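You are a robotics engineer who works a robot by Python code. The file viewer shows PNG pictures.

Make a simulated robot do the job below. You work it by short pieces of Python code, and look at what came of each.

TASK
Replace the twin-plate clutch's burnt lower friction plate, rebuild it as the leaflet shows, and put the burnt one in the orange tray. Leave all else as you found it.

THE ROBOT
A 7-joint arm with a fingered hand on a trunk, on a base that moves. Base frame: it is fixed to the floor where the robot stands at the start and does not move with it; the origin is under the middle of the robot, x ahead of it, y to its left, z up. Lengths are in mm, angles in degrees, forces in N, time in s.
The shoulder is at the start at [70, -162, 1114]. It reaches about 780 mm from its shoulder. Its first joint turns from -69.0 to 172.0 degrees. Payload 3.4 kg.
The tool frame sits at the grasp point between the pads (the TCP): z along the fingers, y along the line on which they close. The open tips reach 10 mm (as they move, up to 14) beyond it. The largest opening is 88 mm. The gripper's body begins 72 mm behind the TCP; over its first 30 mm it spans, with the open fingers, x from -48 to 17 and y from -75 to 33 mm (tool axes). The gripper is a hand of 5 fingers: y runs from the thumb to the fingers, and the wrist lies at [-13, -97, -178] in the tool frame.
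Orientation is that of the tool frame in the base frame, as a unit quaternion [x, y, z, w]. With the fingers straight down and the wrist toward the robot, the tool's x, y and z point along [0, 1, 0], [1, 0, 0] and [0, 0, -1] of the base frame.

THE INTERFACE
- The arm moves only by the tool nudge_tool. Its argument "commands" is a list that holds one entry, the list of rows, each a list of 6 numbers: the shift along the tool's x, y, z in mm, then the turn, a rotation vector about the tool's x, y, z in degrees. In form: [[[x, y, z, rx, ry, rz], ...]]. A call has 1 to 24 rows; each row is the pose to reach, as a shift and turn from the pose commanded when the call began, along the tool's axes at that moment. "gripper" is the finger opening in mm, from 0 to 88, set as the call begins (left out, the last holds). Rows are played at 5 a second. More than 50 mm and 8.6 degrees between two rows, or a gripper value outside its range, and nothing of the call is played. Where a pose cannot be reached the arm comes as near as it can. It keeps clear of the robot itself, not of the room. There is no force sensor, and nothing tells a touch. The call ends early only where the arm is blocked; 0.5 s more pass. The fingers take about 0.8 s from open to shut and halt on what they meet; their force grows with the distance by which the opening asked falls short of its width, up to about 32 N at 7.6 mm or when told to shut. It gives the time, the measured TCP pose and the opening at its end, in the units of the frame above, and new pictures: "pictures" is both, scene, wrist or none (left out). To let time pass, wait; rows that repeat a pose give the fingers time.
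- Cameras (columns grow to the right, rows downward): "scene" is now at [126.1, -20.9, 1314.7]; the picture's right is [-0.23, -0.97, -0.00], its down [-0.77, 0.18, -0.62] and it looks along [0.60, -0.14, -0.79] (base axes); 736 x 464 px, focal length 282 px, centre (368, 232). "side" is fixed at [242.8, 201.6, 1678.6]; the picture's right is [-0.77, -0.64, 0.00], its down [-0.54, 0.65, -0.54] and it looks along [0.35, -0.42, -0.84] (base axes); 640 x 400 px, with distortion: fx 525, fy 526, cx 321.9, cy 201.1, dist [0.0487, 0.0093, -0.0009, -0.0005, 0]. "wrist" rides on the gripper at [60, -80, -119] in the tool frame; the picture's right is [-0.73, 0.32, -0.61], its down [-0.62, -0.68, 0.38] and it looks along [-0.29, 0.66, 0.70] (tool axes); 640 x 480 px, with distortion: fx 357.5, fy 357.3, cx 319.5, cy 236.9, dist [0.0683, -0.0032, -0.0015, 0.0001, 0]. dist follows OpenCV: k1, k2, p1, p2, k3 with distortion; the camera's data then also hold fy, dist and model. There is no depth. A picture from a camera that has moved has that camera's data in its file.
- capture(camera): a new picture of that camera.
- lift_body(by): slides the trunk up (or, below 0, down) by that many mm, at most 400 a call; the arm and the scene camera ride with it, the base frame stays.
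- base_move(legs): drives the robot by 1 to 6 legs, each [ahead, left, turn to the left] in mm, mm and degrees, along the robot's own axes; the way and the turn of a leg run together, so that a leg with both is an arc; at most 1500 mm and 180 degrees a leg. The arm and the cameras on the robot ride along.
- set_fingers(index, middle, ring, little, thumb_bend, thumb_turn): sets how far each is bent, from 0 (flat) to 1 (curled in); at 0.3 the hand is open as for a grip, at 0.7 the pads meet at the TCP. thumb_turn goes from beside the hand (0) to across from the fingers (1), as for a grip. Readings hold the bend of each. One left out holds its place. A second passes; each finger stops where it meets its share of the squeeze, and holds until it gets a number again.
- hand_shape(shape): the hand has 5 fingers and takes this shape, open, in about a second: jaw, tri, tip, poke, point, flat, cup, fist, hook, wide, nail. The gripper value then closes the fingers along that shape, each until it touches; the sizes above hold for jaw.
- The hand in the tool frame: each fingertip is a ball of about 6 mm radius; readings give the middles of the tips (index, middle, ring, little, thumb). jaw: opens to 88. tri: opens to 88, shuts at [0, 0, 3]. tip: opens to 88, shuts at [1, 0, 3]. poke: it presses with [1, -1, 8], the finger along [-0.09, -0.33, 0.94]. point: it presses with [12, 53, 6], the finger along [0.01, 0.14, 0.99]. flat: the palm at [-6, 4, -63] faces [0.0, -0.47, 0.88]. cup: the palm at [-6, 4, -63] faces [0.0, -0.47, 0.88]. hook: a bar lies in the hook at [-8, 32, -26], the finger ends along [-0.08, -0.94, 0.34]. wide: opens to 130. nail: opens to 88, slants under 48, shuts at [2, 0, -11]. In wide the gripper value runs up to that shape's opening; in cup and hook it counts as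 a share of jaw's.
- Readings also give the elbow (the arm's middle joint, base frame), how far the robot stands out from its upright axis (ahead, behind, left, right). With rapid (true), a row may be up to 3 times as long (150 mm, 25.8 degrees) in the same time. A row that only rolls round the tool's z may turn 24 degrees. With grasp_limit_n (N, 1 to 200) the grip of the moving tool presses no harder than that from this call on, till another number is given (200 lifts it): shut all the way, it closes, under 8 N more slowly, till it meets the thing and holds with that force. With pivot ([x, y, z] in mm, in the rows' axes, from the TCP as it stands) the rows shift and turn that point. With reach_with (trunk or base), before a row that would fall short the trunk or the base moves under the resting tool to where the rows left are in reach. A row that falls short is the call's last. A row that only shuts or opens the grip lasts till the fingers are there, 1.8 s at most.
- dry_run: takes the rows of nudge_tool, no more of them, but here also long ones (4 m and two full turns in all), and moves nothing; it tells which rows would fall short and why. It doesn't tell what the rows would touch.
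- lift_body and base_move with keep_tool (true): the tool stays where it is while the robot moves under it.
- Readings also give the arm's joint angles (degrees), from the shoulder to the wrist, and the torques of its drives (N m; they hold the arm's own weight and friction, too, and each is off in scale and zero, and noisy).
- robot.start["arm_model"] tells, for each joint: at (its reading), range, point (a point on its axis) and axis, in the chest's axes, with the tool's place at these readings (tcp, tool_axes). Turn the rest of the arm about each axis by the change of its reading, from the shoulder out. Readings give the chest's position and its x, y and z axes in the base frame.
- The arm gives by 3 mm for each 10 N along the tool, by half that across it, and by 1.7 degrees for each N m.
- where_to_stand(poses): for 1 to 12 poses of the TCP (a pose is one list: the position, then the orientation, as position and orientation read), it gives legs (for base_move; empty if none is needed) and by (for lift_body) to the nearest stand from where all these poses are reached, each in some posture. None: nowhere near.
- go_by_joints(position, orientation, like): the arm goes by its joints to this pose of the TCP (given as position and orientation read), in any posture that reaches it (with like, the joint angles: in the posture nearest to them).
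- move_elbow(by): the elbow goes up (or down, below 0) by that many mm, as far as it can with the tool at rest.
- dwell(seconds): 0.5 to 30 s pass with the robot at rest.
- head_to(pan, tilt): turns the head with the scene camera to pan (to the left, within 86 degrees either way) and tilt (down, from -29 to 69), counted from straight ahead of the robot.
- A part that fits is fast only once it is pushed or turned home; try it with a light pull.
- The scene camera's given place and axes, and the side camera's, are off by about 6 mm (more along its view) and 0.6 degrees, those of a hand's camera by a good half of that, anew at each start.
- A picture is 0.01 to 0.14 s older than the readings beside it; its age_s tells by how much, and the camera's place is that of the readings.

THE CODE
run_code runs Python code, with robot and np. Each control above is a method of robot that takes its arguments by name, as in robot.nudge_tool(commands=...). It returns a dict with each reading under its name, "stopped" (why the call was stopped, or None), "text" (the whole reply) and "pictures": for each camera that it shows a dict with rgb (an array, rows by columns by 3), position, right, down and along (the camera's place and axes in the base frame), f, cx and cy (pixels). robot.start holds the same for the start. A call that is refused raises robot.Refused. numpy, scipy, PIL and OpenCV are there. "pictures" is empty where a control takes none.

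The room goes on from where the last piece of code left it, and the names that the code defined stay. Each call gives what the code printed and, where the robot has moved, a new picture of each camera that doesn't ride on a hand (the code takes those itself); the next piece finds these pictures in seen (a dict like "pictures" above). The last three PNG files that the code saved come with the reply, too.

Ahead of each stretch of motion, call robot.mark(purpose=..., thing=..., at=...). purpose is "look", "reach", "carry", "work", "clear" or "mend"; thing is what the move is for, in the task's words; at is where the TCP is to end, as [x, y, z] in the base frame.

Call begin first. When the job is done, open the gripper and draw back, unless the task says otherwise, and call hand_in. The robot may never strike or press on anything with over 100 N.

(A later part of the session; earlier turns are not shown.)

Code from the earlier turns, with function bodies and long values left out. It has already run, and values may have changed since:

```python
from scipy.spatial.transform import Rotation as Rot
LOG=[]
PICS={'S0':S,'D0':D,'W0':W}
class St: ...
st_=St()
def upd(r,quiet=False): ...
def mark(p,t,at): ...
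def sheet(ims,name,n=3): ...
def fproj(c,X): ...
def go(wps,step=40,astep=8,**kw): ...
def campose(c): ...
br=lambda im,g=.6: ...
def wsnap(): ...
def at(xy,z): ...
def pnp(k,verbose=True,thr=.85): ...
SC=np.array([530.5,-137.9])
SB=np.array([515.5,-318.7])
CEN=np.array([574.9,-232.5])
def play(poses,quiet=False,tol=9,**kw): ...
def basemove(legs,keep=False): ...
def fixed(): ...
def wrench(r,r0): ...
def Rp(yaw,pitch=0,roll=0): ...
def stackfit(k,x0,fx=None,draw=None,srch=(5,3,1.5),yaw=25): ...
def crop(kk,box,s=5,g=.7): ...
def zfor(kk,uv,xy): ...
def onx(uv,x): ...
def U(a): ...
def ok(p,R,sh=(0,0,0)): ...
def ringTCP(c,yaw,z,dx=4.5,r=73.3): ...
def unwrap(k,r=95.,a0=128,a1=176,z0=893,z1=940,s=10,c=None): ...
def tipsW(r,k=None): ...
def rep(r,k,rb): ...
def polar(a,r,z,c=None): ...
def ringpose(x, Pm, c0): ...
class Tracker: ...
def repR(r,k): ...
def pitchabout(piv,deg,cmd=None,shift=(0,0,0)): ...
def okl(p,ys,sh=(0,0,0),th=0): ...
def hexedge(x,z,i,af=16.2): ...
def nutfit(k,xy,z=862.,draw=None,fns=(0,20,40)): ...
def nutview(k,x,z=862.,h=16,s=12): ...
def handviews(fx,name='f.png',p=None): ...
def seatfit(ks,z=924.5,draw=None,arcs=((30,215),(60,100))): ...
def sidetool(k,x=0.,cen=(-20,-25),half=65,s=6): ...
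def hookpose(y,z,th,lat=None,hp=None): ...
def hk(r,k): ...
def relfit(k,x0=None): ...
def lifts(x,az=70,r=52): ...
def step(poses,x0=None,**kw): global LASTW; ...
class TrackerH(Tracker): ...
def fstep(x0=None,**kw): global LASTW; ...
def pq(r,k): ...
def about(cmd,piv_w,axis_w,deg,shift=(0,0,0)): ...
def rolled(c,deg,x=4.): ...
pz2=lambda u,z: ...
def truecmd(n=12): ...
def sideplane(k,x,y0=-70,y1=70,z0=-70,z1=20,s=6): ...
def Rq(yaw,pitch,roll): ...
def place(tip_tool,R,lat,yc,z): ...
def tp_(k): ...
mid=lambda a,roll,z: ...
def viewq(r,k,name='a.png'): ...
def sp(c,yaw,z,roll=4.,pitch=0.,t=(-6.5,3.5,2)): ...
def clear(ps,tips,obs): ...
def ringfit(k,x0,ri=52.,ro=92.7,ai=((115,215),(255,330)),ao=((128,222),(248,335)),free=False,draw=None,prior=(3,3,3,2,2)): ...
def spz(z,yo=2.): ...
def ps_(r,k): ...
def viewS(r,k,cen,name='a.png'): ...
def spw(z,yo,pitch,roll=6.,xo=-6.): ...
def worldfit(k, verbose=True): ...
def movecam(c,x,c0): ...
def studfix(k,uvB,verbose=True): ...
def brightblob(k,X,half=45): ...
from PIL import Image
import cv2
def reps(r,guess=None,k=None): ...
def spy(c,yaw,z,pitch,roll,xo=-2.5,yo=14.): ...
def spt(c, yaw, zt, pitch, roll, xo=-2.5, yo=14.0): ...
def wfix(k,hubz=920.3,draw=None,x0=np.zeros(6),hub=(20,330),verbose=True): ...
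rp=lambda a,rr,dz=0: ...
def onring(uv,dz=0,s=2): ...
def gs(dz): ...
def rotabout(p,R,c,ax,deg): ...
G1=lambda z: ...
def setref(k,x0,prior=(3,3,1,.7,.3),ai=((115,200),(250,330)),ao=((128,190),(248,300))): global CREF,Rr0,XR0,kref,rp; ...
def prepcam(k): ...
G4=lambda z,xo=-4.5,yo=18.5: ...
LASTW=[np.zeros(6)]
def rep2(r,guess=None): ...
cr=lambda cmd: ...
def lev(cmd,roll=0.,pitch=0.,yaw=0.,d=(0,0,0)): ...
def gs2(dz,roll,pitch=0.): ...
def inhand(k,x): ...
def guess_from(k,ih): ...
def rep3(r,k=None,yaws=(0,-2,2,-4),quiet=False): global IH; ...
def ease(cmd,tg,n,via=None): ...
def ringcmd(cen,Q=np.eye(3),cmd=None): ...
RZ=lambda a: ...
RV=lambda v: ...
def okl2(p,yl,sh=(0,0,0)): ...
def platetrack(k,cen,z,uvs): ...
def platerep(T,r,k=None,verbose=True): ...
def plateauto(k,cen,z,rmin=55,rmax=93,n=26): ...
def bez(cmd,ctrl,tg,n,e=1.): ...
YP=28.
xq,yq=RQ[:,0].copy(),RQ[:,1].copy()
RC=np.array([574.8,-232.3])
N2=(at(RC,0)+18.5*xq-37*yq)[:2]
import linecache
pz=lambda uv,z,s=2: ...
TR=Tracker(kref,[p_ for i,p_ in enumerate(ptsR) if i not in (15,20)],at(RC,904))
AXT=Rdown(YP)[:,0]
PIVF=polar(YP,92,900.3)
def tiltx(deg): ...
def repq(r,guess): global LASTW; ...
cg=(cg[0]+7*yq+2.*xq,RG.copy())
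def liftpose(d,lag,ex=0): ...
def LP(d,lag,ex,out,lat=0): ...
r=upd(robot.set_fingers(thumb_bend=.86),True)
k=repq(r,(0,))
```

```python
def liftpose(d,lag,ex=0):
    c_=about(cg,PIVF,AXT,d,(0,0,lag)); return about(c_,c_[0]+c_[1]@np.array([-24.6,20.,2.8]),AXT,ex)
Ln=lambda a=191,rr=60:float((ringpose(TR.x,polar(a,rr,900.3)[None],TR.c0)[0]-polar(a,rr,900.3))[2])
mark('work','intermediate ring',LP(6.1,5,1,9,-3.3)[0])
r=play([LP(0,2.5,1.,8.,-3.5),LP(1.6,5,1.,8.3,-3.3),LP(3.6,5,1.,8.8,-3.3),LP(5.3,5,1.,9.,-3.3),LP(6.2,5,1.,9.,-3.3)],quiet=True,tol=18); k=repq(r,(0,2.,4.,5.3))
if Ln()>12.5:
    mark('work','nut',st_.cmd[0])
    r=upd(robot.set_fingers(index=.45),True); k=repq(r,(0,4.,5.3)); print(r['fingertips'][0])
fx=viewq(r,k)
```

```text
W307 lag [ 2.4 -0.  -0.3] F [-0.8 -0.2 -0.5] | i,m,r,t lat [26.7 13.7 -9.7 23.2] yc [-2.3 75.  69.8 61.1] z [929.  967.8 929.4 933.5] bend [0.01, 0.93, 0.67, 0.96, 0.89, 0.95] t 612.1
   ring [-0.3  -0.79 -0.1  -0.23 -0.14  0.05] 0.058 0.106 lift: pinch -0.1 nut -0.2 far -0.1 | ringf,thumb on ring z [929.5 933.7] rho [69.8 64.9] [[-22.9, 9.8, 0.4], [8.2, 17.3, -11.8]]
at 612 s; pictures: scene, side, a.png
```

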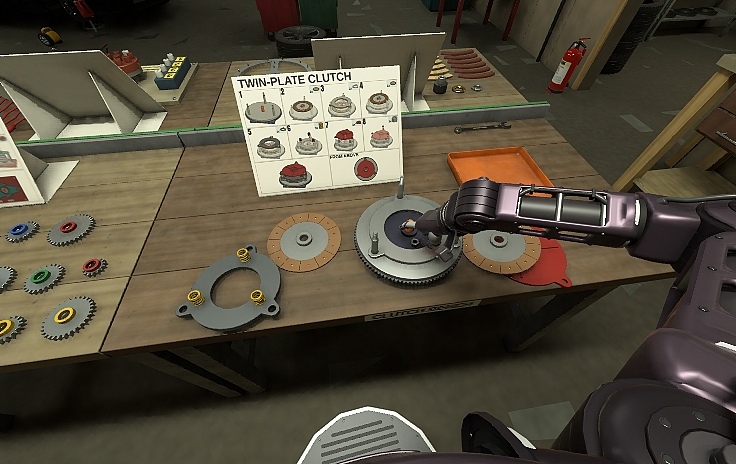

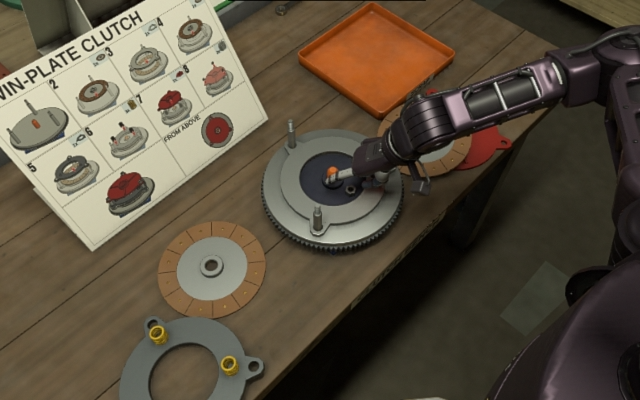

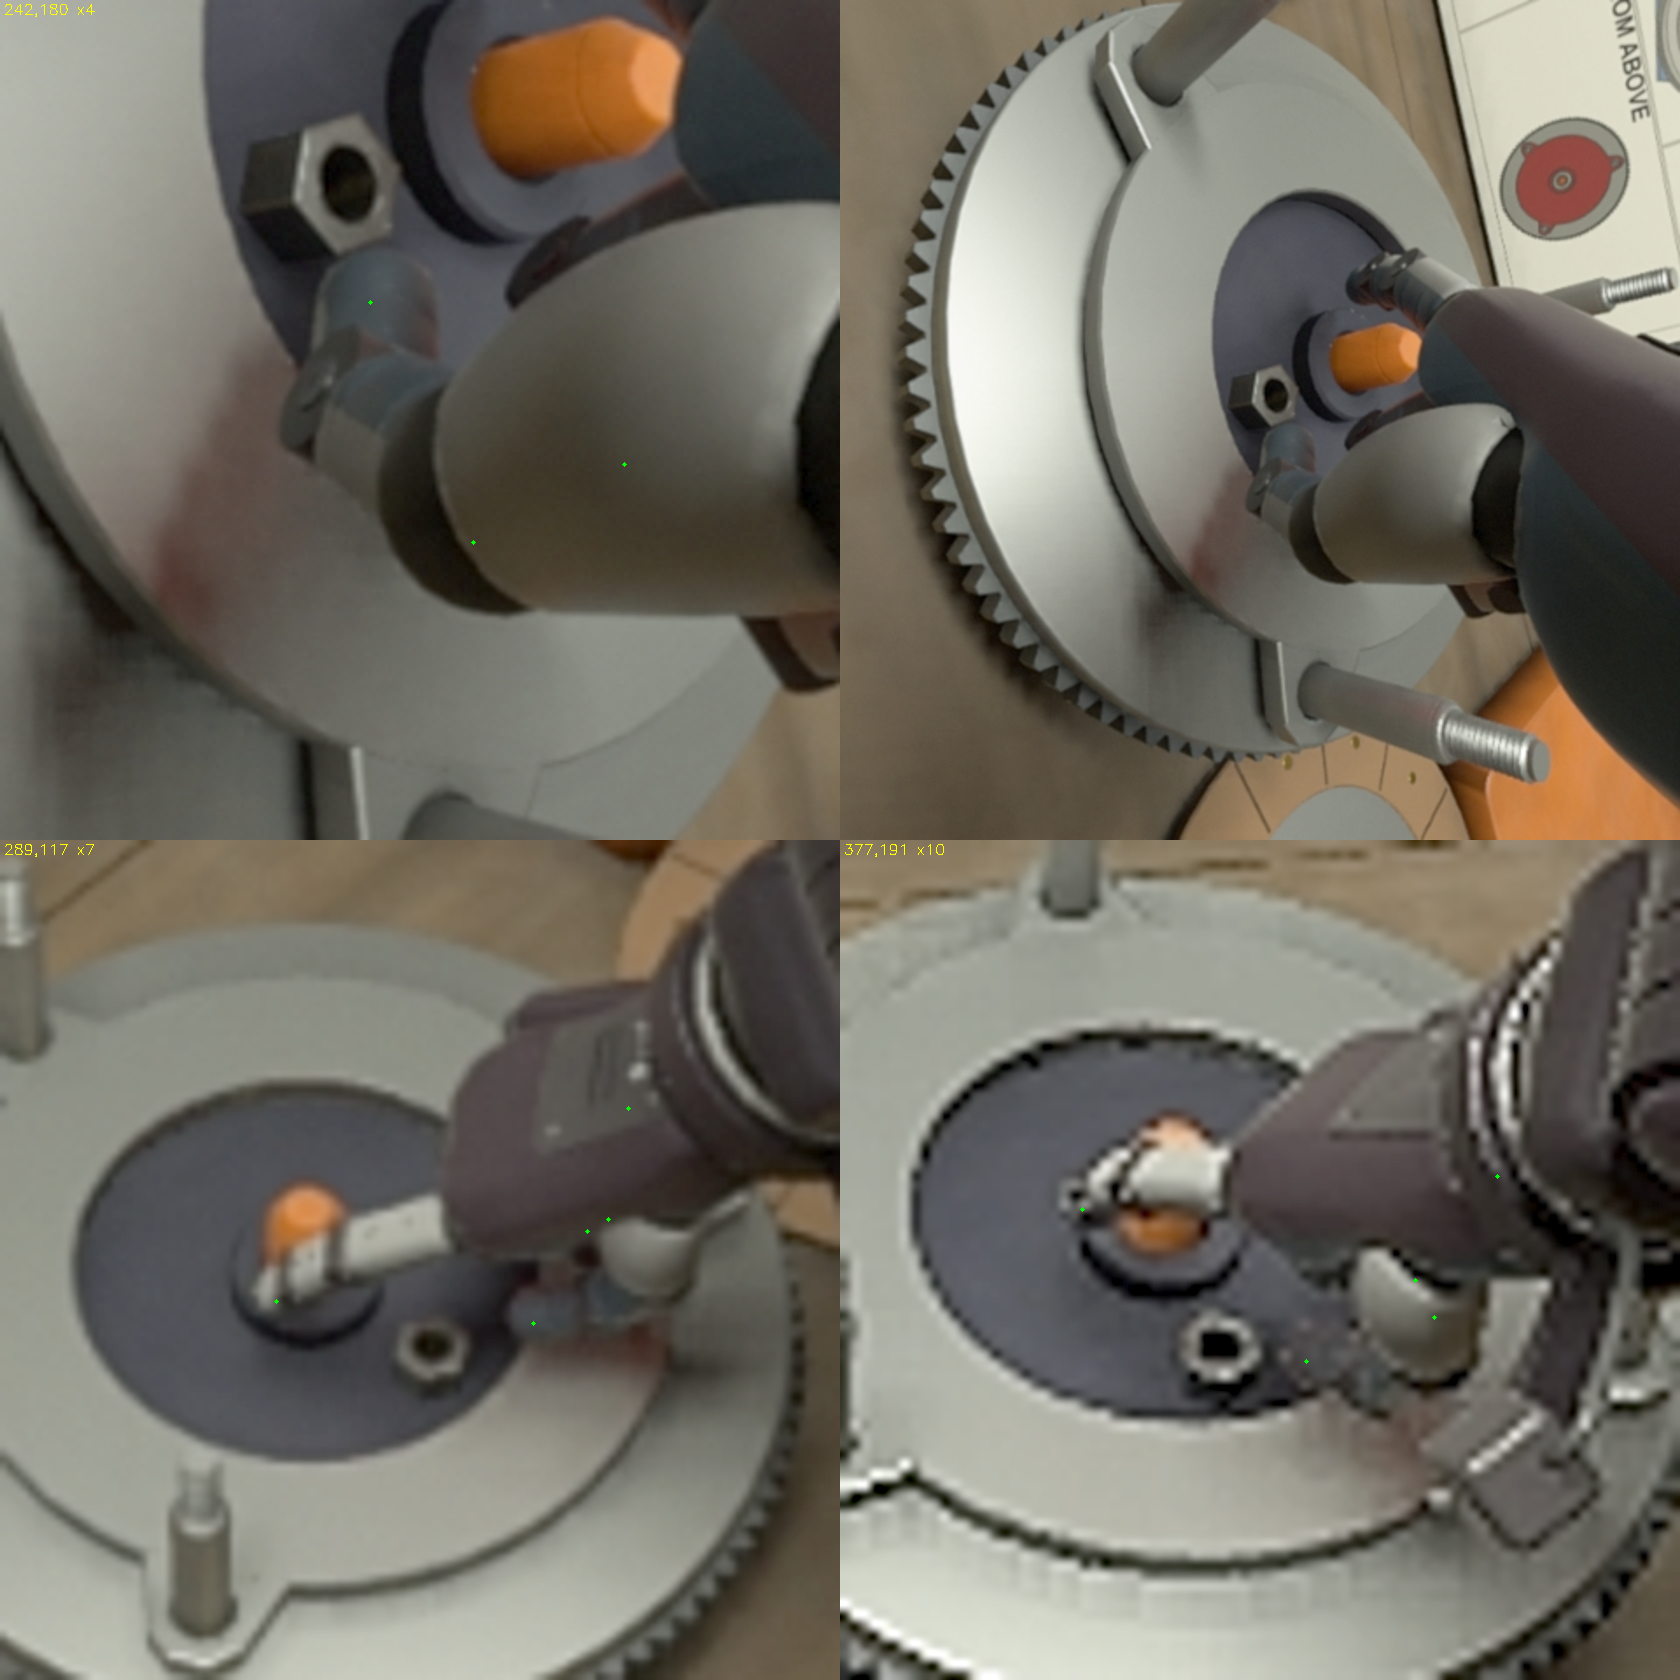

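```python
import collections
for j,nm in ((0,'index'),(1,'middle'),(2,'ring'),(4,'thumb')):
    D=collections.defaultdict(list)
    for L in LOG:
        t=L['fingertips'][j]
        if t[2]>-30: D[int(np.floor(t[1]/5))].append((t[0],t[1],t[2],L['bend'][j],L['shape']))
    print(nm)
    for b in sorted(D):
        A=np.array([v[:4] for v in set(D[b])]); print('  y %5.1f x %5.1f z med %5.1f (%5.1f..%5.1f) bend %.2f n%d'%(np.median(A[:,1]),np.median(A[:,0]),np.median(A[:,2]),A[:,2].min(),A[:,2].max(),np.median(A[:,3]),len(A)),sorted(set(v[4] for v in D[b])))
for i in range(161,171): print(LOG[i]['time'],LOG[i]['fingertips'],LOG[i]['bend'])
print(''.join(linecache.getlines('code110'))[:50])
```

```text
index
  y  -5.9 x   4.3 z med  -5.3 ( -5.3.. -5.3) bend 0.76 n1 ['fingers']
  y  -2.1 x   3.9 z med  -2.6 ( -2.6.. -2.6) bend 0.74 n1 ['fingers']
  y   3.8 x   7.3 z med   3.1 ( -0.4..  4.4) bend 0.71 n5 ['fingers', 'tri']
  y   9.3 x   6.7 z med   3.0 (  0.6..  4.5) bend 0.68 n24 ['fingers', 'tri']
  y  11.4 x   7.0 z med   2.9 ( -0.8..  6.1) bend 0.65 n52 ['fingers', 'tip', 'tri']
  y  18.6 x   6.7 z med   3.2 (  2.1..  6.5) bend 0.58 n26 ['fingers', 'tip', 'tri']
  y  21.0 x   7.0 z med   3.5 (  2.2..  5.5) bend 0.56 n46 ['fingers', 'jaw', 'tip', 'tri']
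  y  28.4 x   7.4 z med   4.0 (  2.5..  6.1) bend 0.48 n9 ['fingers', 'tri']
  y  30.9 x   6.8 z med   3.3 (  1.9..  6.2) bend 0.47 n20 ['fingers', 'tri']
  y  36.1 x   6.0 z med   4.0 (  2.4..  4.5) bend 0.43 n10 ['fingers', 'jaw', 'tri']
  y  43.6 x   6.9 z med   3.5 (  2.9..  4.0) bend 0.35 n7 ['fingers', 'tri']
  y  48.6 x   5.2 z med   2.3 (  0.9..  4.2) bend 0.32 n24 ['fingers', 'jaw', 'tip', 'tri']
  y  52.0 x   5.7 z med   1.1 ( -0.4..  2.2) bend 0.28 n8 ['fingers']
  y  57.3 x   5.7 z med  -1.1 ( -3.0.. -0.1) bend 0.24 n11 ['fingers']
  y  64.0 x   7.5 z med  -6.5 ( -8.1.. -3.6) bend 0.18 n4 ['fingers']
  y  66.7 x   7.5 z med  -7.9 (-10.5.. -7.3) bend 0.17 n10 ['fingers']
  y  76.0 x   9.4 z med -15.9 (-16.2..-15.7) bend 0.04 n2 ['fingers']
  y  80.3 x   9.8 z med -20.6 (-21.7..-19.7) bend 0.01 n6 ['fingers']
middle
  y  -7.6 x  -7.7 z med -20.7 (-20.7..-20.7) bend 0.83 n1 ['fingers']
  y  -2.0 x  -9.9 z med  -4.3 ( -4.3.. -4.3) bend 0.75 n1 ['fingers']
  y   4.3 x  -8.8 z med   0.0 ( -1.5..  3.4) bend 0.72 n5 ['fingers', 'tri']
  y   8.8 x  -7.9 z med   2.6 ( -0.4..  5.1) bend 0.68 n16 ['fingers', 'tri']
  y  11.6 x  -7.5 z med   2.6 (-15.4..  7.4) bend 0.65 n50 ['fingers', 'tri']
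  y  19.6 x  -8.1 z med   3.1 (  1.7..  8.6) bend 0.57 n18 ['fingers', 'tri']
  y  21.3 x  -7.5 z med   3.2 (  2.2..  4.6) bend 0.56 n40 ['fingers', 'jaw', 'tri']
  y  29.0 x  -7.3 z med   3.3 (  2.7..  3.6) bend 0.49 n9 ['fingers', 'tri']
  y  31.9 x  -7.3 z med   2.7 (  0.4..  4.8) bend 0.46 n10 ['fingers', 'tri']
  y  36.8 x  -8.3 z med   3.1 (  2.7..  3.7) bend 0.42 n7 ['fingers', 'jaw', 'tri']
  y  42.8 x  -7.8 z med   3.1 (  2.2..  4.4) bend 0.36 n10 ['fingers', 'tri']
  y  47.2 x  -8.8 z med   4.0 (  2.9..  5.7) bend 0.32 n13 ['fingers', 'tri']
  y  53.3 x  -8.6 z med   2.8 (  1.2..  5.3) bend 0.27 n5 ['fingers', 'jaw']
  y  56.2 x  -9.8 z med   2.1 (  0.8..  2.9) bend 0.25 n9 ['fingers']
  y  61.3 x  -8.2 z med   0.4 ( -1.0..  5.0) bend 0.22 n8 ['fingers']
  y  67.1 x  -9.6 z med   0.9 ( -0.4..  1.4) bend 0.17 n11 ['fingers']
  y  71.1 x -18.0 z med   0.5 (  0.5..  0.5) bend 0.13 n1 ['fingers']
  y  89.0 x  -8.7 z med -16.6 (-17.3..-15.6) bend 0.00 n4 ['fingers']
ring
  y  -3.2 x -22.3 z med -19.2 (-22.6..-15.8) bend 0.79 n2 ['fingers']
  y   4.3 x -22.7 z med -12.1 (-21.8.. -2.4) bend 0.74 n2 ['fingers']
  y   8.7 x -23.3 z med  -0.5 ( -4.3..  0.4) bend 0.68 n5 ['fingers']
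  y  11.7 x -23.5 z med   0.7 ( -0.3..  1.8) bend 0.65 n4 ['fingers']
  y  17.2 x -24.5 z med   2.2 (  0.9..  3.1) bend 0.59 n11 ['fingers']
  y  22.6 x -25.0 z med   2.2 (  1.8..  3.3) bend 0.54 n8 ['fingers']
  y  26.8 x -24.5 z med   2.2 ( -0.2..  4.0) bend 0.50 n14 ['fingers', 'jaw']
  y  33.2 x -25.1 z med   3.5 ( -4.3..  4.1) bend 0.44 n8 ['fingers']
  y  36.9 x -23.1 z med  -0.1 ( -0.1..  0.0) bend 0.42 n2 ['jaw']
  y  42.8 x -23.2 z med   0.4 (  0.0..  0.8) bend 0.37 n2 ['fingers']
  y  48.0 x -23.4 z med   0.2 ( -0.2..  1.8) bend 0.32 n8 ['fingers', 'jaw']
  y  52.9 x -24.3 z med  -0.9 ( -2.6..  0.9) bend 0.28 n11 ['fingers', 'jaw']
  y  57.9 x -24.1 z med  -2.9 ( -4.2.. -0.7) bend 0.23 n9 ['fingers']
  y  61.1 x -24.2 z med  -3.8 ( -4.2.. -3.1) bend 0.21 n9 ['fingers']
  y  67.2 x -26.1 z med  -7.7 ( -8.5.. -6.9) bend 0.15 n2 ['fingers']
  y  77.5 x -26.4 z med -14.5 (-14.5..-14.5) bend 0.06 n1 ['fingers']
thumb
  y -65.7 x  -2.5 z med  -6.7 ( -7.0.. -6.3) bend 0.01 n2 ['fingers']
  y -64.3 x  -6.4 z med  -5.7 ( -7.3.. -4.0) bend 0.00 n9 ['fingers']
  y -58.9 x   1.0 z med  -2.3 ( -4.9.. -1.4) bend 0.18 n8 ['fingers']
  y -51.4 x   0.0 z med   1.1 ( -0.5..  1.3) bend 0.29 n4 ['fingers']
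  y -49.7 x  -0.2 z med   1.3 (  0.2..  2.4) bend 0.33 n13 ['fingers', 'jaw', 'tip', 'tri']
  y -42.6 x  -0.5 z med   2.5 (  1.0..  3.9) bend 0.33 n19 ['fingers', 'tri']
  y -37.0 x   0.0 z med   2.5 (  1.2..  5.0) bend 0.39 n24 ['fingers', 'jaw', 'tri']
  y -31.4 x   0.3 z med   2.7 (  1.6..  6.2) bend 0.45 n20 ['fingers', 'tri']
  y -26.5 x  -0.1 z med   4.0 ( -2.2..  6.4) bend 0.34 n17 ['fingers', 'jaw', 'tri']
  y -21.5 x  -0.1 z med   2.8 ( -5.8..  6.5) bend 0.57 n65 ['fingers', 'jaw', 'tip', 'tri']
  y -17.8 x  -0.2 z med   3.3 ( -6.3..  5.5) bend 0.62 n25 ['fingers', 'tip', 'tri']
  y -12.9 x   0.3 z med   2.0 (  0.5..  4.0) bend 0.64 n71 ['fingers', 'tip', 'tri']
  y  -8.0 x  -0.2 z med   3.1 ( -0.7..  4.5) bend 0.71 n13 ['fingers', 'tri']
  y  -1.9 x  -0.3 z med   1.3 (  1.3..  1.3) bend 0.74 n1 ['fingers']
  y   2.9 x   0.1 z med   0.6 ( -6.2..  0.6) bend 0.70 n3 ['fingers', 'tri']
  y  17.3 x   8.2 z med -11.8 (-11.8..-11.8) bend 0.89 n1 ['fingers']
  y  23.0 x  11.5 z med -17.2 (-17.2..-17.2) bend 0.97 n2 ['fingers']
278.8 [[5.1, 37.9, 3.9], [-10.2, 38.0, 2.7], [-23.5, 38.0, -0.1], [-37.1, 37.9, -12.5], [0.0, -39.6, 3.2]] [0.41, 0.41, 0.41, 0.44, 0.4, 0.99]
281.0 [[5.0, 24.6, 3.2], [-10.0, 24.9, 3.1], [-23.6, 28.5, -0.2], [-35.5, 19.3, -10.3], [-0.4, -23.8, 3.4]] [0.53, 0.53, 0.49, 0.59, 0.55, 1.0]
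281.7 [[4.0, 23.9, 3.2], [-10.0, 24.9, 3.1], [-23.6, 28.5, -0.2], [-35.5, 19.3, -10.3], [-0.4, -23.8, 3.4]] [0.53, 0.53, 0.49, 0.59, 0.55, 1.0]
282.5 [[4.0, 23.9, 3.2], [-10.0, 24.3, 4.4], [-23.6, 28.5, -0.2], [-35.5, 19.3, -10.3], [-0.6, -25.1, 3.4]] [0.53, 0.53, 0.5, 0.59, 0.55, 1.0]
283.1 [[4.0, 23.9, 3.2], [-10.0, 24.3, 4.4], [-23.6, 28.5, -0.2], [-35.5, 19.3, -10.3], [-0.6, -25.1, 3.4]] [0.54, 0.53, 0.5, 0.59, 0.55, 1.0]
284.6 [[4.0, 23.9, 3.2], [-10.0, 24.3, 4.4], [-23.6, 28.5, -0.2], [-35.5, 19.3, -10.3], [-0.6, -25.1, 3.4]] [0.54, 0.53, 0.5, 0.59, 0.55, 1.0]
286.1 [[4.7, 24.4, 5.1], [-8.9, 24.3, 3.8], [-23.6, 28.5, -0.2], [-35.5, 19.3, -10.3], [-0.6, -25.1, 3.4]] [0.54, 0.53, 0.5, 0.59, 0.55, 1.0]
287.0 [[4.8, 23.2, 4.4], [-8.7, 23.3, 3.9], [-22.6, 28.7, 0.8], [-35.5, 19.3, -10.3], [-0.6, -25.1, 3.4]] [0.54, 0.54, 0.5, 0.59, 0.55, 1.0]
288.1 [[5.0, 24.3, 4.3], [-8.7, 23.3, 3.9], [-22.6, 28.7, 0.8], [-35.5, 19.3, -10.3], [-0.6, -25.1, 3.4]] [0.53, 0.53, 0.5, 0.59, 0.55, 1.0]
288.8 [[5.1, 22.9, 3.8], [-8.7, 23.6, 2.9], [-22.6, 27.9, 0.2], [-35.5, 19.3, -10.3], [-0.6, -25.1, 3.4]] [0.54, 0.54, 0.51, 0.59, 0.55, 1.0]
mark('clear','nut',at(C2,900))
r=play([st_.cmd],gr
at 612 s; pictures: none, as the robot has not moved
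```

```python
RG3=Rq(YP,-3.5,4.)
PA3=place((-9,8.8,2.6),RG3,3.0,50.5,906.3); print(PA3)
mark('mend','intermediate ring',PA3)
r=upd(robot.set_fingers(middle=.68,ring=.68,thumb_bend=.30,thumb_turn=1.),True); print(r['fingertips'],r['bend'])
r=go([(PA3+[0,0,20]-2*yq,Rq(YP,0,0)),(PA3+[0,0,12],RG3)],step=12,astep=6,quiet=True); print(r['fingertips'],r['bend']); rb=r
k=wsnap(); pnp(k); pq(r,k); fx=viewq(r,k)
```

```text
[ 516.74 -249.81  908.98]
[[10.5, 80.2, -20.9], [-9.3, 4.2, -1.4], [-22.7, 8.2, -0.3], [-30.4, -6.8, -52.6], [-0.4, -51.1, 1.5]] [0.01, 0.72, 0.68, 0.96, 0.34, 0.97]
[[10.5, 80.2, -20.9], [-9.4, 8.0, 3.1], [-22.7, 8.2, -0.3], [-30.4, -6.8, -52.6], [-0.4, -51.1, 1.5]] [0.01, 0.68, 0.68, 0.96, 0.35, 0.97]
W308 n 40 med 0.11 sg [0.46 0.43 0.34] tcp [ 516.68 -250.98  920.35] -cmd [-0.07 -1.18 -0.63] rot [0.15 0.29 0.07]
W308 lag [0.1 1.2 0.6] F [0. 0. 0.] | i,m,r,t lat [ 19.8   1.7 -11.9  10.4] yc [-18.7  51.9  51.8 111. ] z [946.6 917.  919.4 915.9] bend [0.01, 0.68, 0.68, 0.96, 0.35, 0.97] t 615.4
at 615 s; pictures: scene, side, a.png
```

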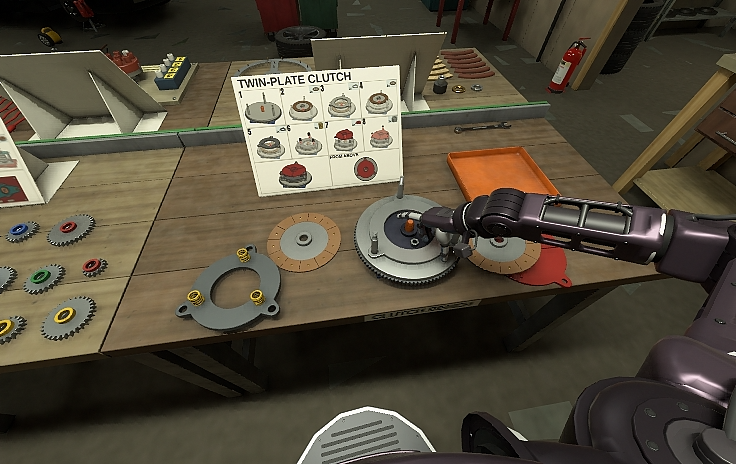

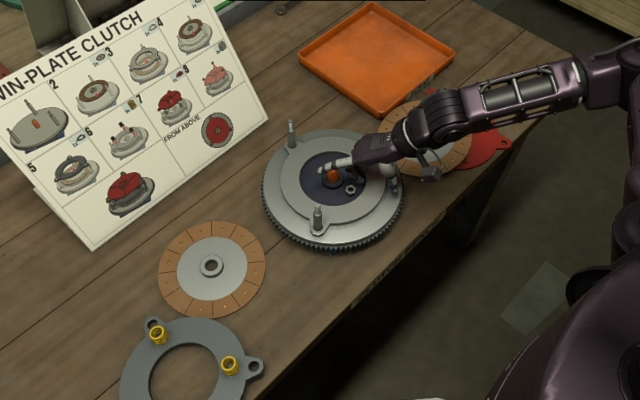

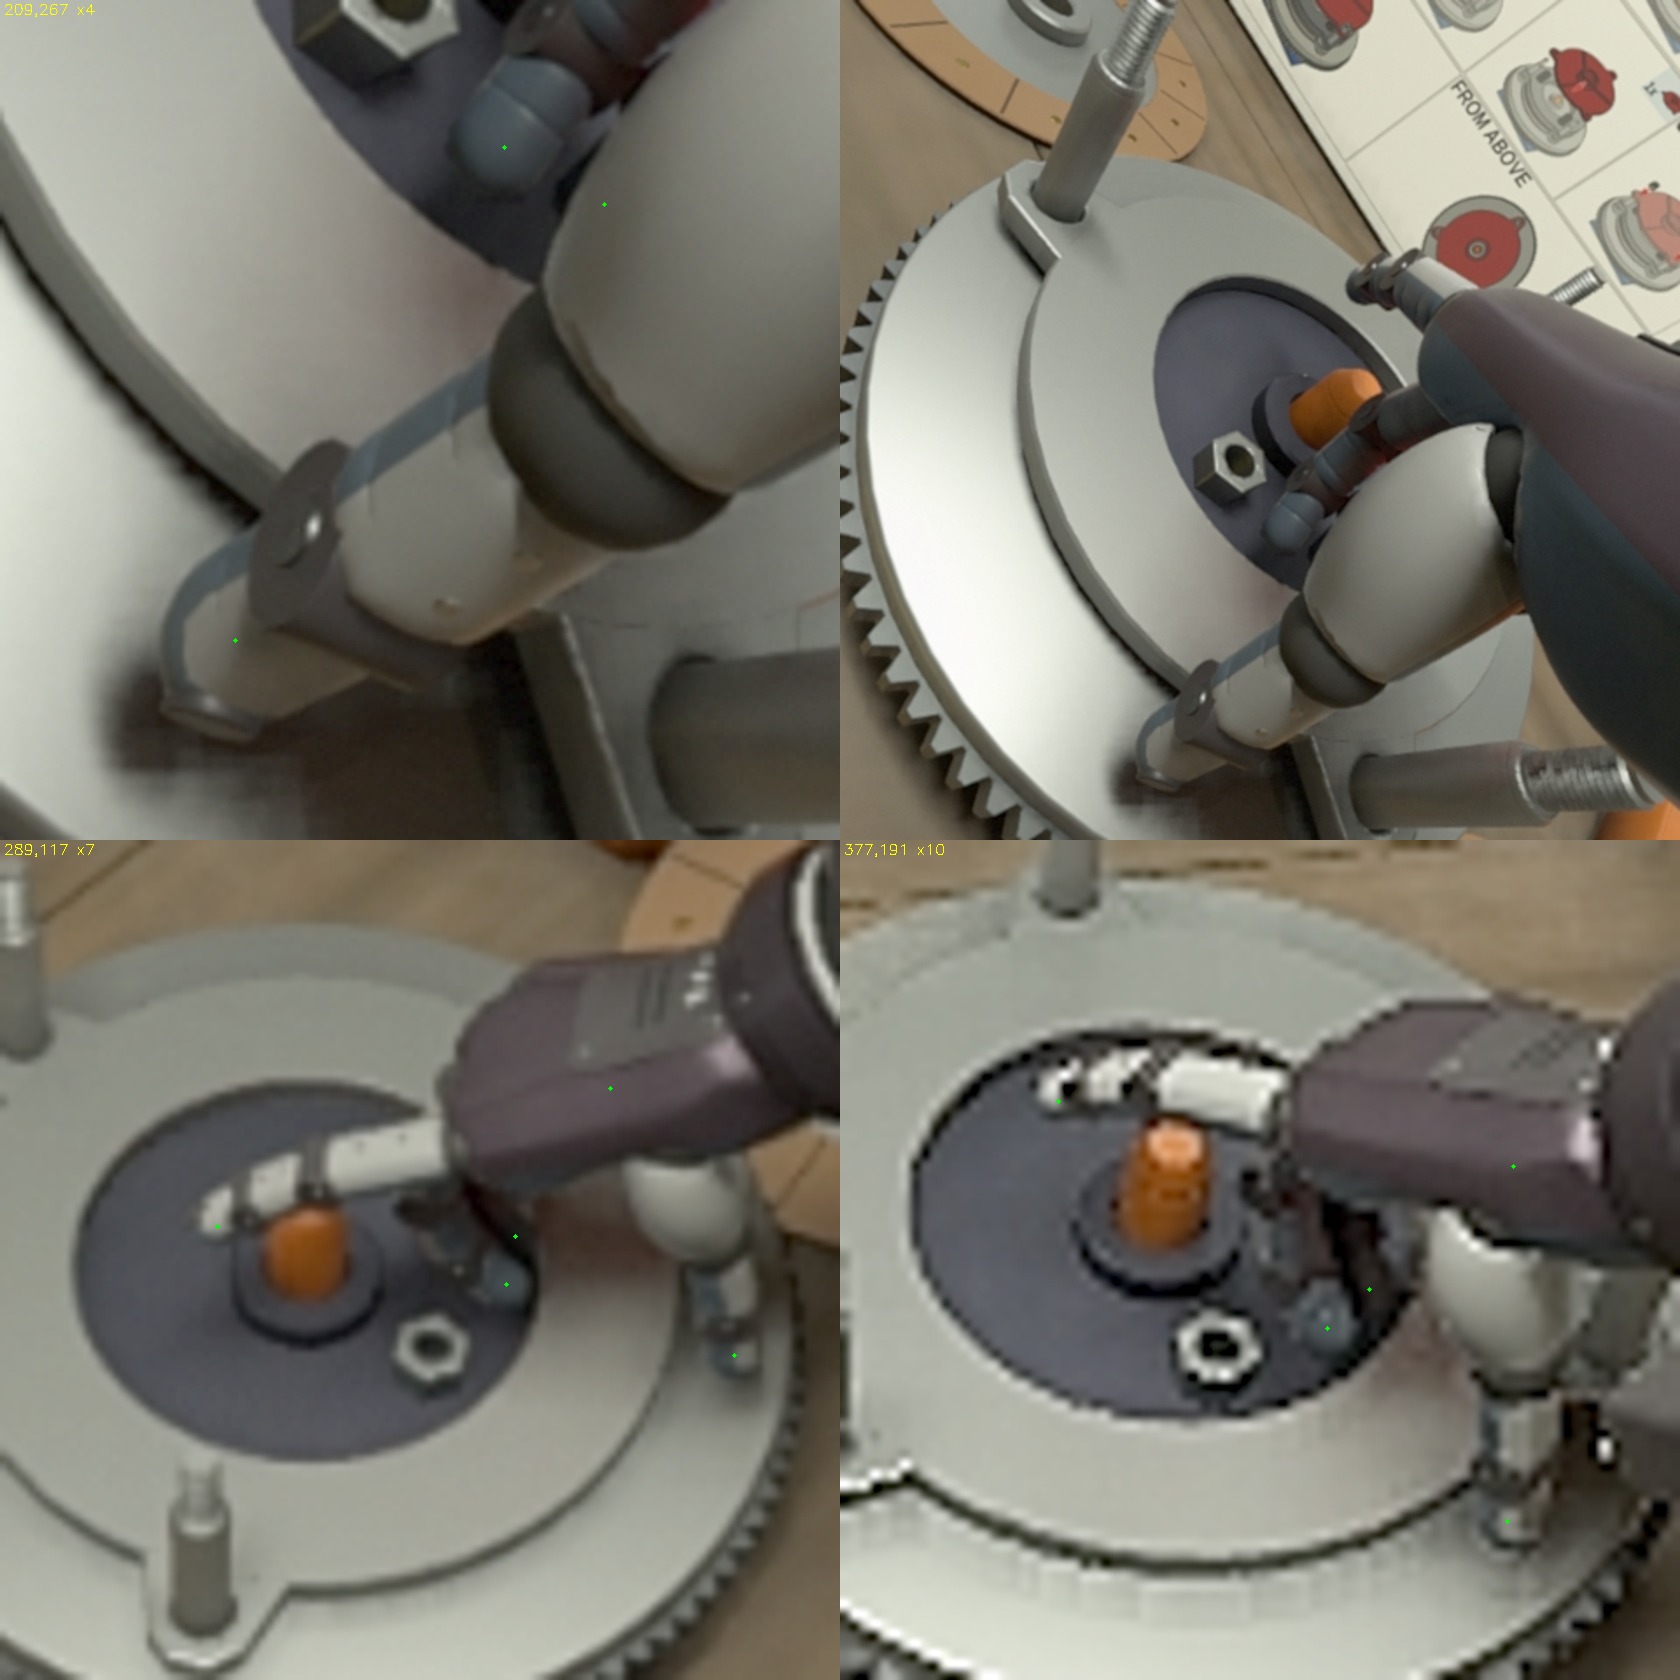

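```python
RG3=Rq(YP,-3.5,5.5)
p0=place((-9.4,8.0,3.1),RG3,4.0,49.5,906.2)
r=play([(p0+[0,0,5],RG3),(p0,RG3)],quiet=True)
k=wsnap(); pnp(k); pq(r,k); kref=k; c=PICS[k]; print(r['fingertips'])
p,R=campose(c); print('stud B top in tool',(at(SB,975.5)-p)@R)
XI0,info=ringfit(k,[574.9,-232.9,908.3,0,0],ri=60.2,ro=94.3,ai=((115,200),(30,110)),ao=((128,198),),prior=(3,3,.3,.3,.3)); print(XI0,info)
im=br(c['rgb'],.7); im=np.array(Image.fromarray(im).resize((1280,960),Image.BICUBIC))
ptsW=[polar(a,129,887) for a in (120,128,136,144,152,160,168,176,184,192)]+[polar(a,19.8,908.3) for a in (100,130,160)]+[at(SC,953)+7*U(b) for b in (90,270)]+[at(SC,970),at(SB,954)+5*U(140),at(SB,972)+4*U(140),at(CEN,925)+9*U(110)]
ptsR=[polar(a,94.3,908.3) for a in (132,142,152,162,172,182,190)]+[polar(a,60.2,908.3) for a in (45,60,75,90,110,130,150,165,185)]+[at(SC,908.3)+15*U(b) for b in (140,190)]+[polar(125.5,94.5,908.3)]+[at(SB,908.3)+16*U(b) for b in (130,)]
for P_,col in ((ptsW,(0,255,0)),(ptsR,(255,0,255))):
    for u in fproj(c,np.array(P_)): cv2.circle(im,(int(u[0]*2+.5),int(u[1]*2+.5)),8,col,1)
Image.fromarray(im).save('a.png')
```

```text
W309 n 35 med 0.15 sg [0.47 0.43 0.35] tcp [ 516.57 -248.06  909.53] -cmd [-1.13 -0.19 -0.16] rot [ 0.32 -0.02 -0.14]
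W309 lag [1.1 0.2 0.2] F [-0.  -0.3  0.6] | i,m,r,t lat [21.5  4.3 -9.2 13.3] yc [-19.8  52.1  50.6 109.7] z [936.5 905.7 908.1 904.7] bend [0.01, 0.68, 0.68, 0.96, 0.35, 0.97] t 616.3
[[10.5, 80.2, -20.9], [-9.4, 6.5, 3.3], [-22.7, 8.2, -0.3], [-30.4, -6.8, -52.6], [-0.4, -51.1, 1.5]]
stud B top in tool [-54.81 -29.65 -73.9 ]
[ 575.18 -232.42  907.57   -0.53    0.25] 12:0.25 14:0.16 12:0.16
at 616 s; pictures: scene, side, a.png
```

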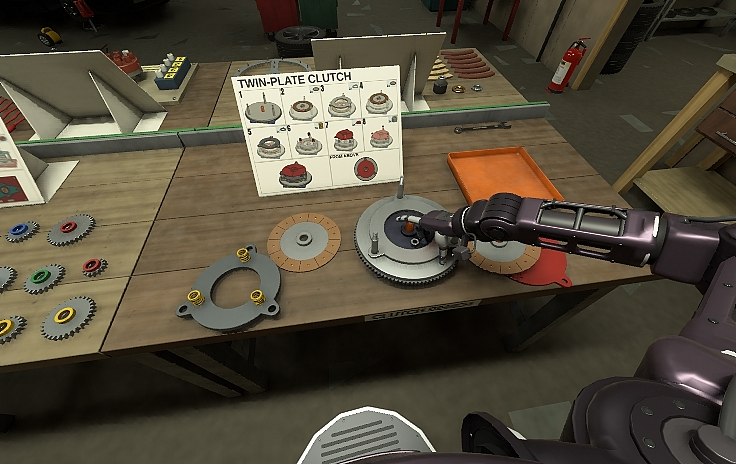

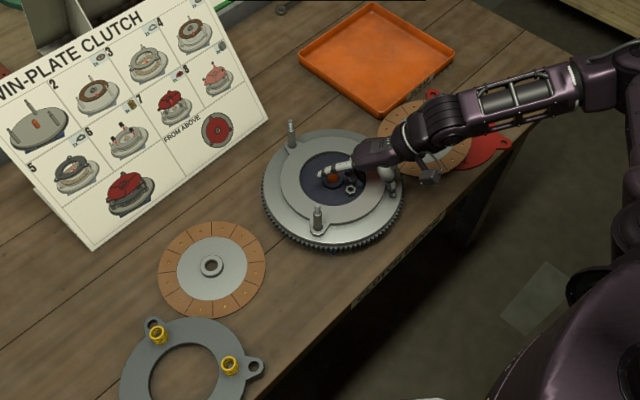

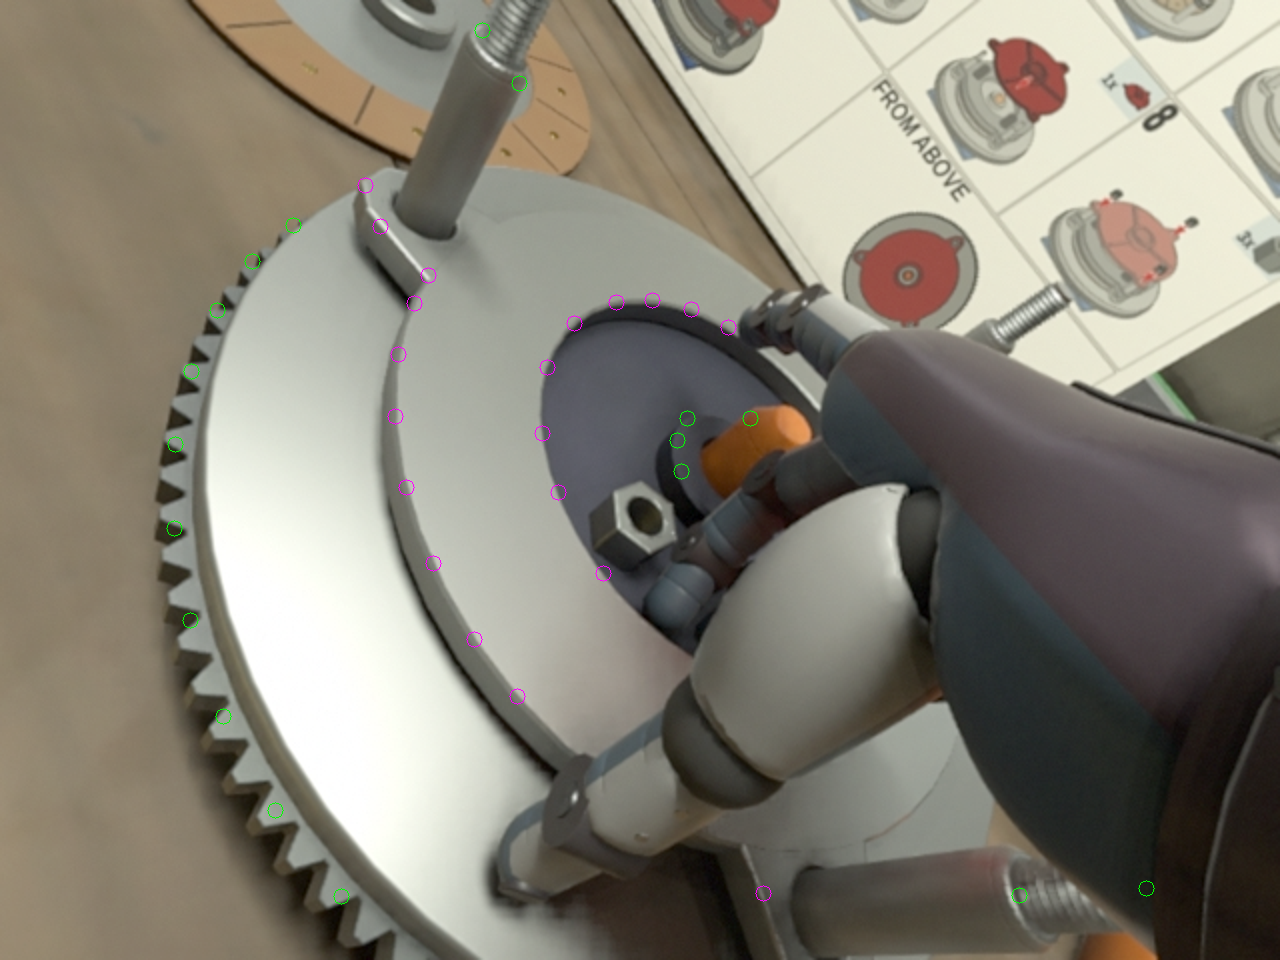

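```python
TW=Tracker(kref,[p_ for i,p_ in enumerate(ptsW) if i not in (0,15,17)],at(RC,904)); TR=Tracker(kref,[p_ for i,p_ in enumerate(ptsR) if i not in (7,15,19)],at(RC,904))
def repq(r,guess):
    global LASTW
    k=wsnap(); pnp(k,False); c=PICS[k]; xw,ew=TW.fit(k,np.zeros(6))
    Rw=Rot.from_rotvec(np.radians(TW.x[3:])).as_matrix(); c['position']=Rw.T@(c['position']-TW.c0-TW.x[:3])+TW.c0
    for n in ('right','down','along'): c[n]=Rw.T@c[n]
    best=min((TR.fit(k,tiltx(g))[::-1]+(TR.x.copy(),) for g in guess),key=lambda t:t[0]); e,x,TR.x=best; pq(r,k); LASTW=k
    T=tipsW(r,k); Rr=Rot.from_rotvec(np.radians(TR.x[3:])).as_matrix(); Tl=(T-TR.c0-TR.x[:3])@Rr+TR.c0; p,R=campose(c)
    print('   ring',x,e,ew,'lift: pinch %.1f nut %.1f far %.1f'%(Ln(YP+180,60),Ln(191,60),Ln(YP,92)),'| m,r,t on ring z',np.round(Tl[[1,2,4],2],1),'rho',np.round(np.linalg.norm(Tl[[1,2,4],:2]-RC,axis=1),1),np.array(r['fingertips'])[[1,2,4]].tolist(),'pitch %.1f roll %.1f'%(np.degrees(np.arcsin(-R[2,1])),np.degrees(np.arcsin(R[2,0])))); return k
r=play([(p0-3*yq+[0,0,-2.],RG3),(p0-8*yq+[0,0,-3.],RG3),(p0-13*yq+[0,0,-3.],RG3)],quiet=True,tol=16); k=repq(r,(0,))
r=upd(robot.set_fingers(thumb_bend=.70),True); k=repq(r,(0,)); fx=viewq(r,k)
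```

```text
W310 lag [-2.9 -1.8 -3.3] F [-0.8 -5.9 -5.1] | i,m,r,t lat [ 21.9   4.4 -10.6  13. ] yc [-11.1  56.8  56.1 118.1] z [937.8 905.5 907.7 904.5] bend [0.01, 0.65, 0.65, 0.96, 0.35, 0.97] t 617.4
   ring [-0.59 -0.41  1.   -0.33 -0.28 -0.24] 0.029 0.079 lift: pinch 0.9 nut 0.8 far 1.2 | m,r,t on ring z [904.6 906.7 903.8] rho [ 56.3  56.3 118.1] [[-9.4, 10.1, 4.3], [-24.1, 11.0, 0.8], [-0.4, -51.1, 1.5]] pitch -4.4 roll 5.5
W311 lag [ 1.7 -0.  -5.2] F [-1.3  0.9 -7.9] | i,m,r,t lat [22.4  5.1 -9.3 13.1] yc [-5.9 57.7 54.5 96.9] z [940.1 905.6 906.8 903.2] bend [0.01, 0.6, 0.59, 0.96, 0.34, 1.0] t 618.6
   ring [-0.48 -0.32  1.11 -0.31 -0.38 -0.22] 0.036 0.104 lift: pinch 0.9 nut 0.8 far 1.4 | m,r,t on ring z [904.7 905.8 902.5] rho [57.3 54.7 97.2] [[-9.5, 13.9, 6.6], [-23.7, 17.1, 4.3], [-1.4, -25.3, 6.6]] pitch -4.7 roll 5.4
at 619 s; pictures: scene, side, a.png
```

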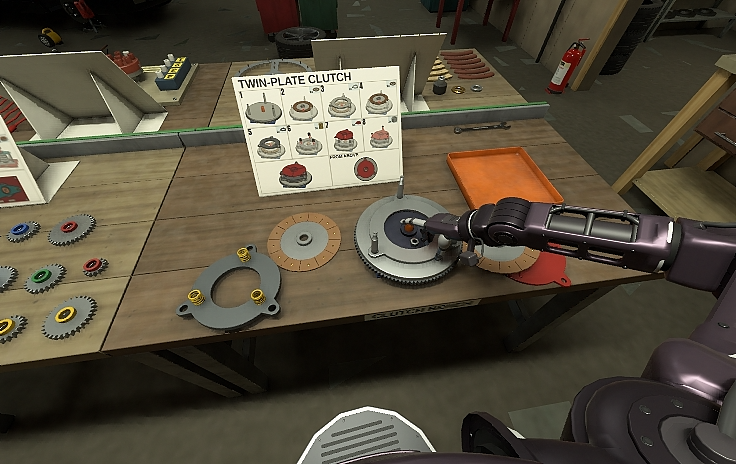

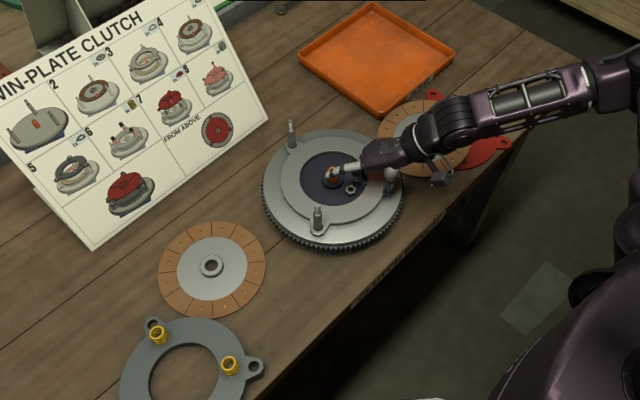

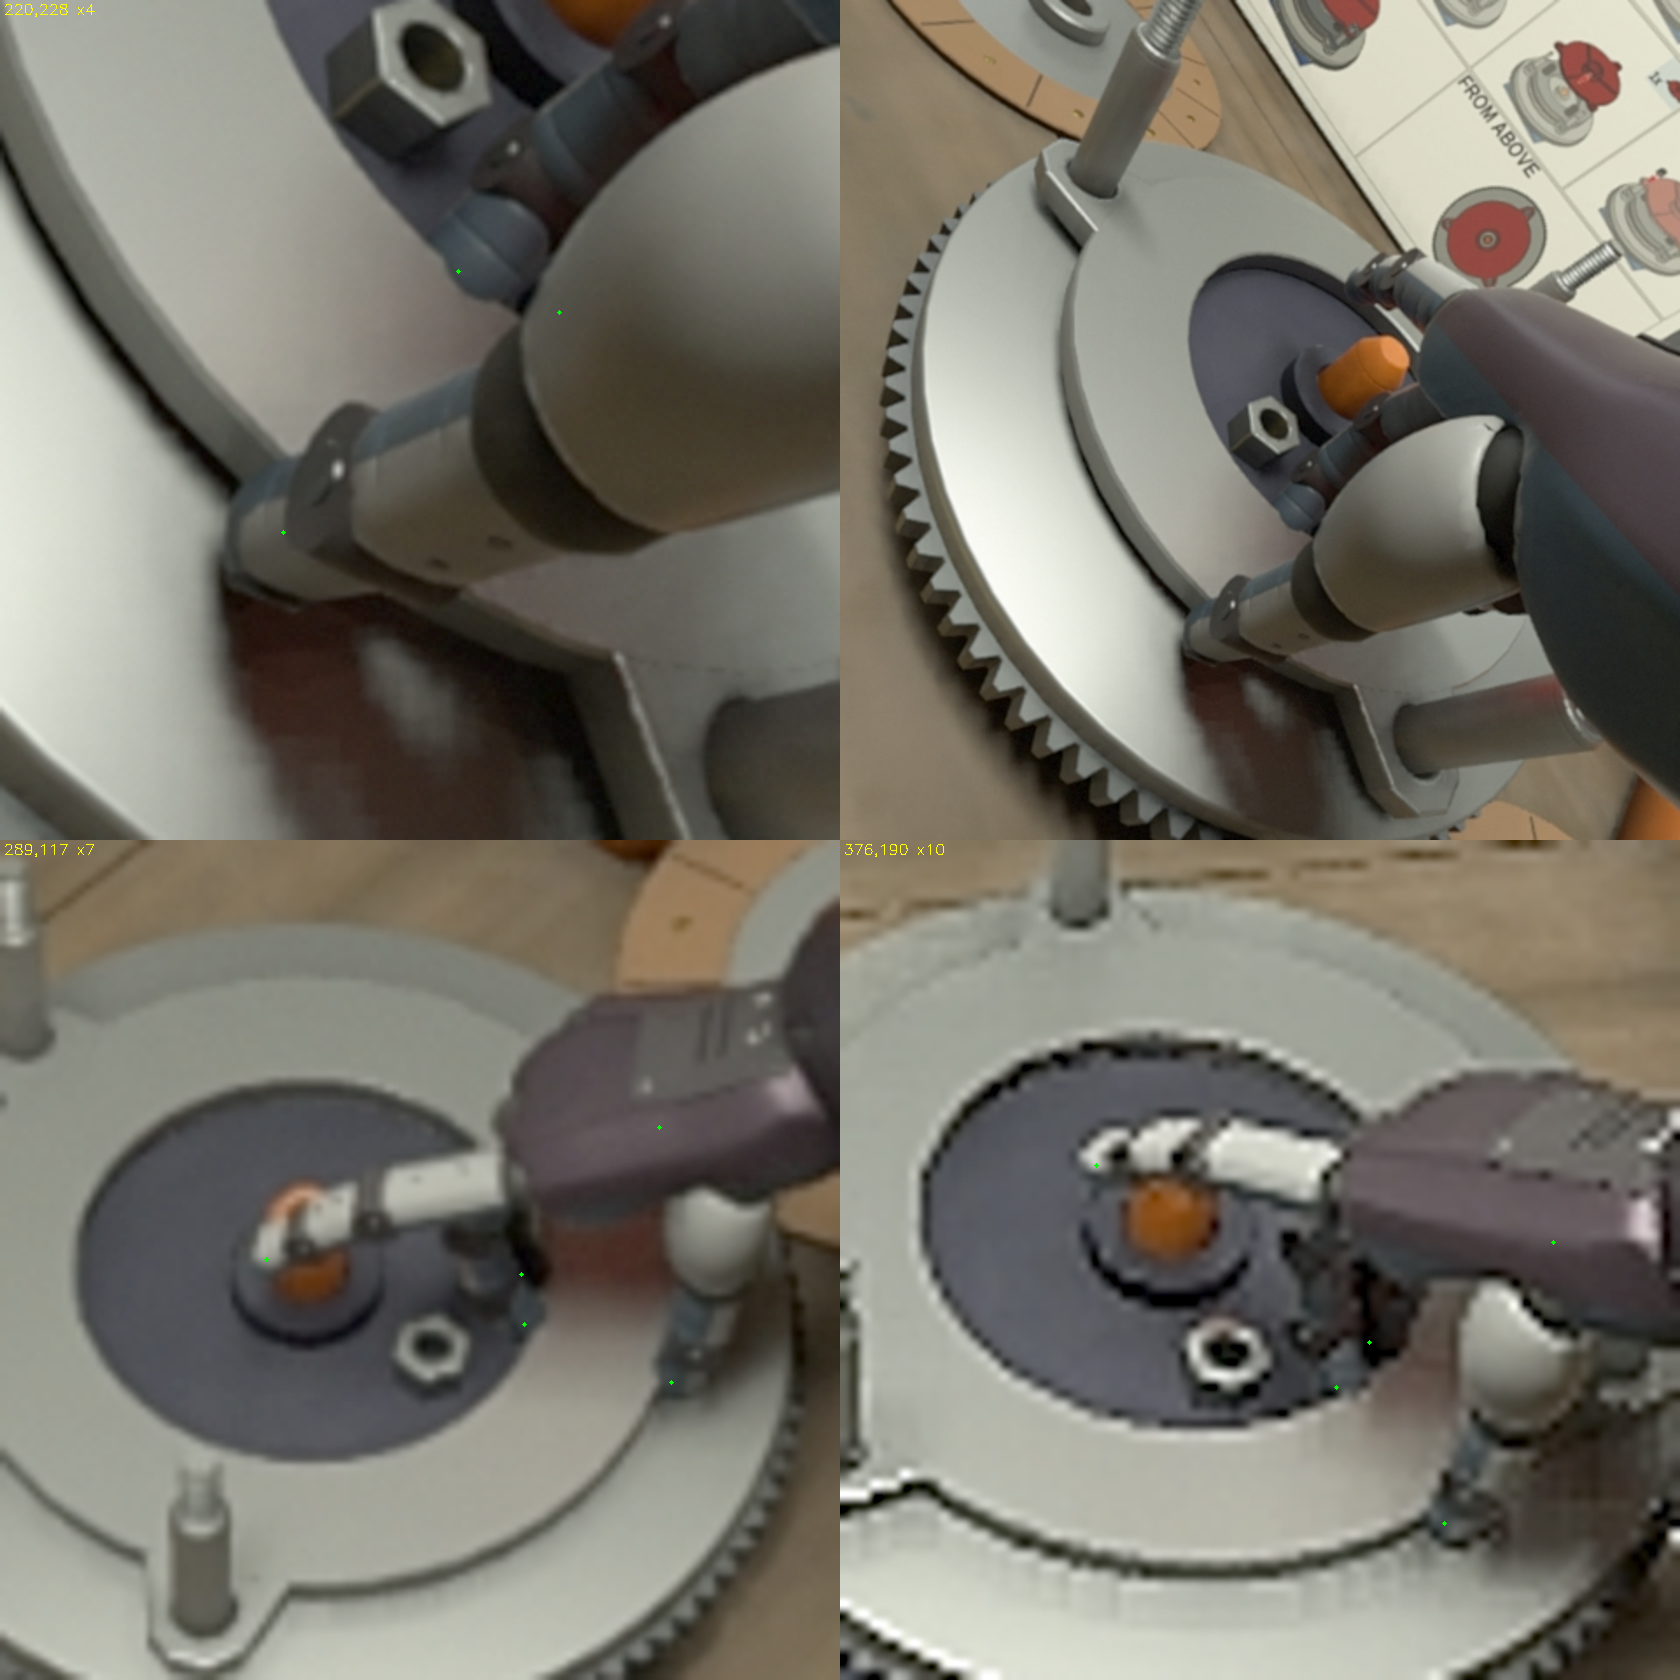

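```python
TR.x=np.zeros(6); TR=Tracker(k,TR.P,at(RC,904)); TW=Tracker(k,TW.P,at(RC,904))
cg3=(st_.cmd[0]+[0,0,5.4]+.5*xq,RG3.copy())
L3=lambda d,lag:about(cg3,PIVF,AXT,d,(0,0,lag))
mark('work','intermediate ring',L3(6,4)[0])
r=play([L3(0,-2),L3(0,1.5),L3(.2,3.5),L3(.9,4),L3(1.8,4),L3(2.6,4),L3(2.6,4)],quiet=True,tol=18); k=repq(r,(0,1.5,2.6))
sheet([unwrap(kk,95.,150,200,890,930) for kk in ('W311',k)],'b.png',2)
```

```text
W312 lag [ 0.3  0.1 -1.1] F [-0.5 -0.9 -1.7] | i,m,r,t lat [21.7  6.1 -9.  13.3] yc [-9.6 61.  68.3 64. ] z [947.4 915.3 923.2 925.9] bend [0.01, 0.62, 0.71, 0.96, 0.78, 1.0] t 620.5
   ring [ 1.46  0.67 -1.5   0.28  0.15  0.1 ] 0.048 0.076 lift: pinch -1.5 nut -1.4 far -1.5 | m,r,t on ring z [916.8 924.7 927.3] rho [62.9 70.5 67. ] [[-8.4, 9.3, 8.6], [-22.6, 2.1, -0.8], [-0.2, 6.3, -1.2]] pitch -0.7 roll 5.7
at 621 s; pictures: scene, side, b.png
```

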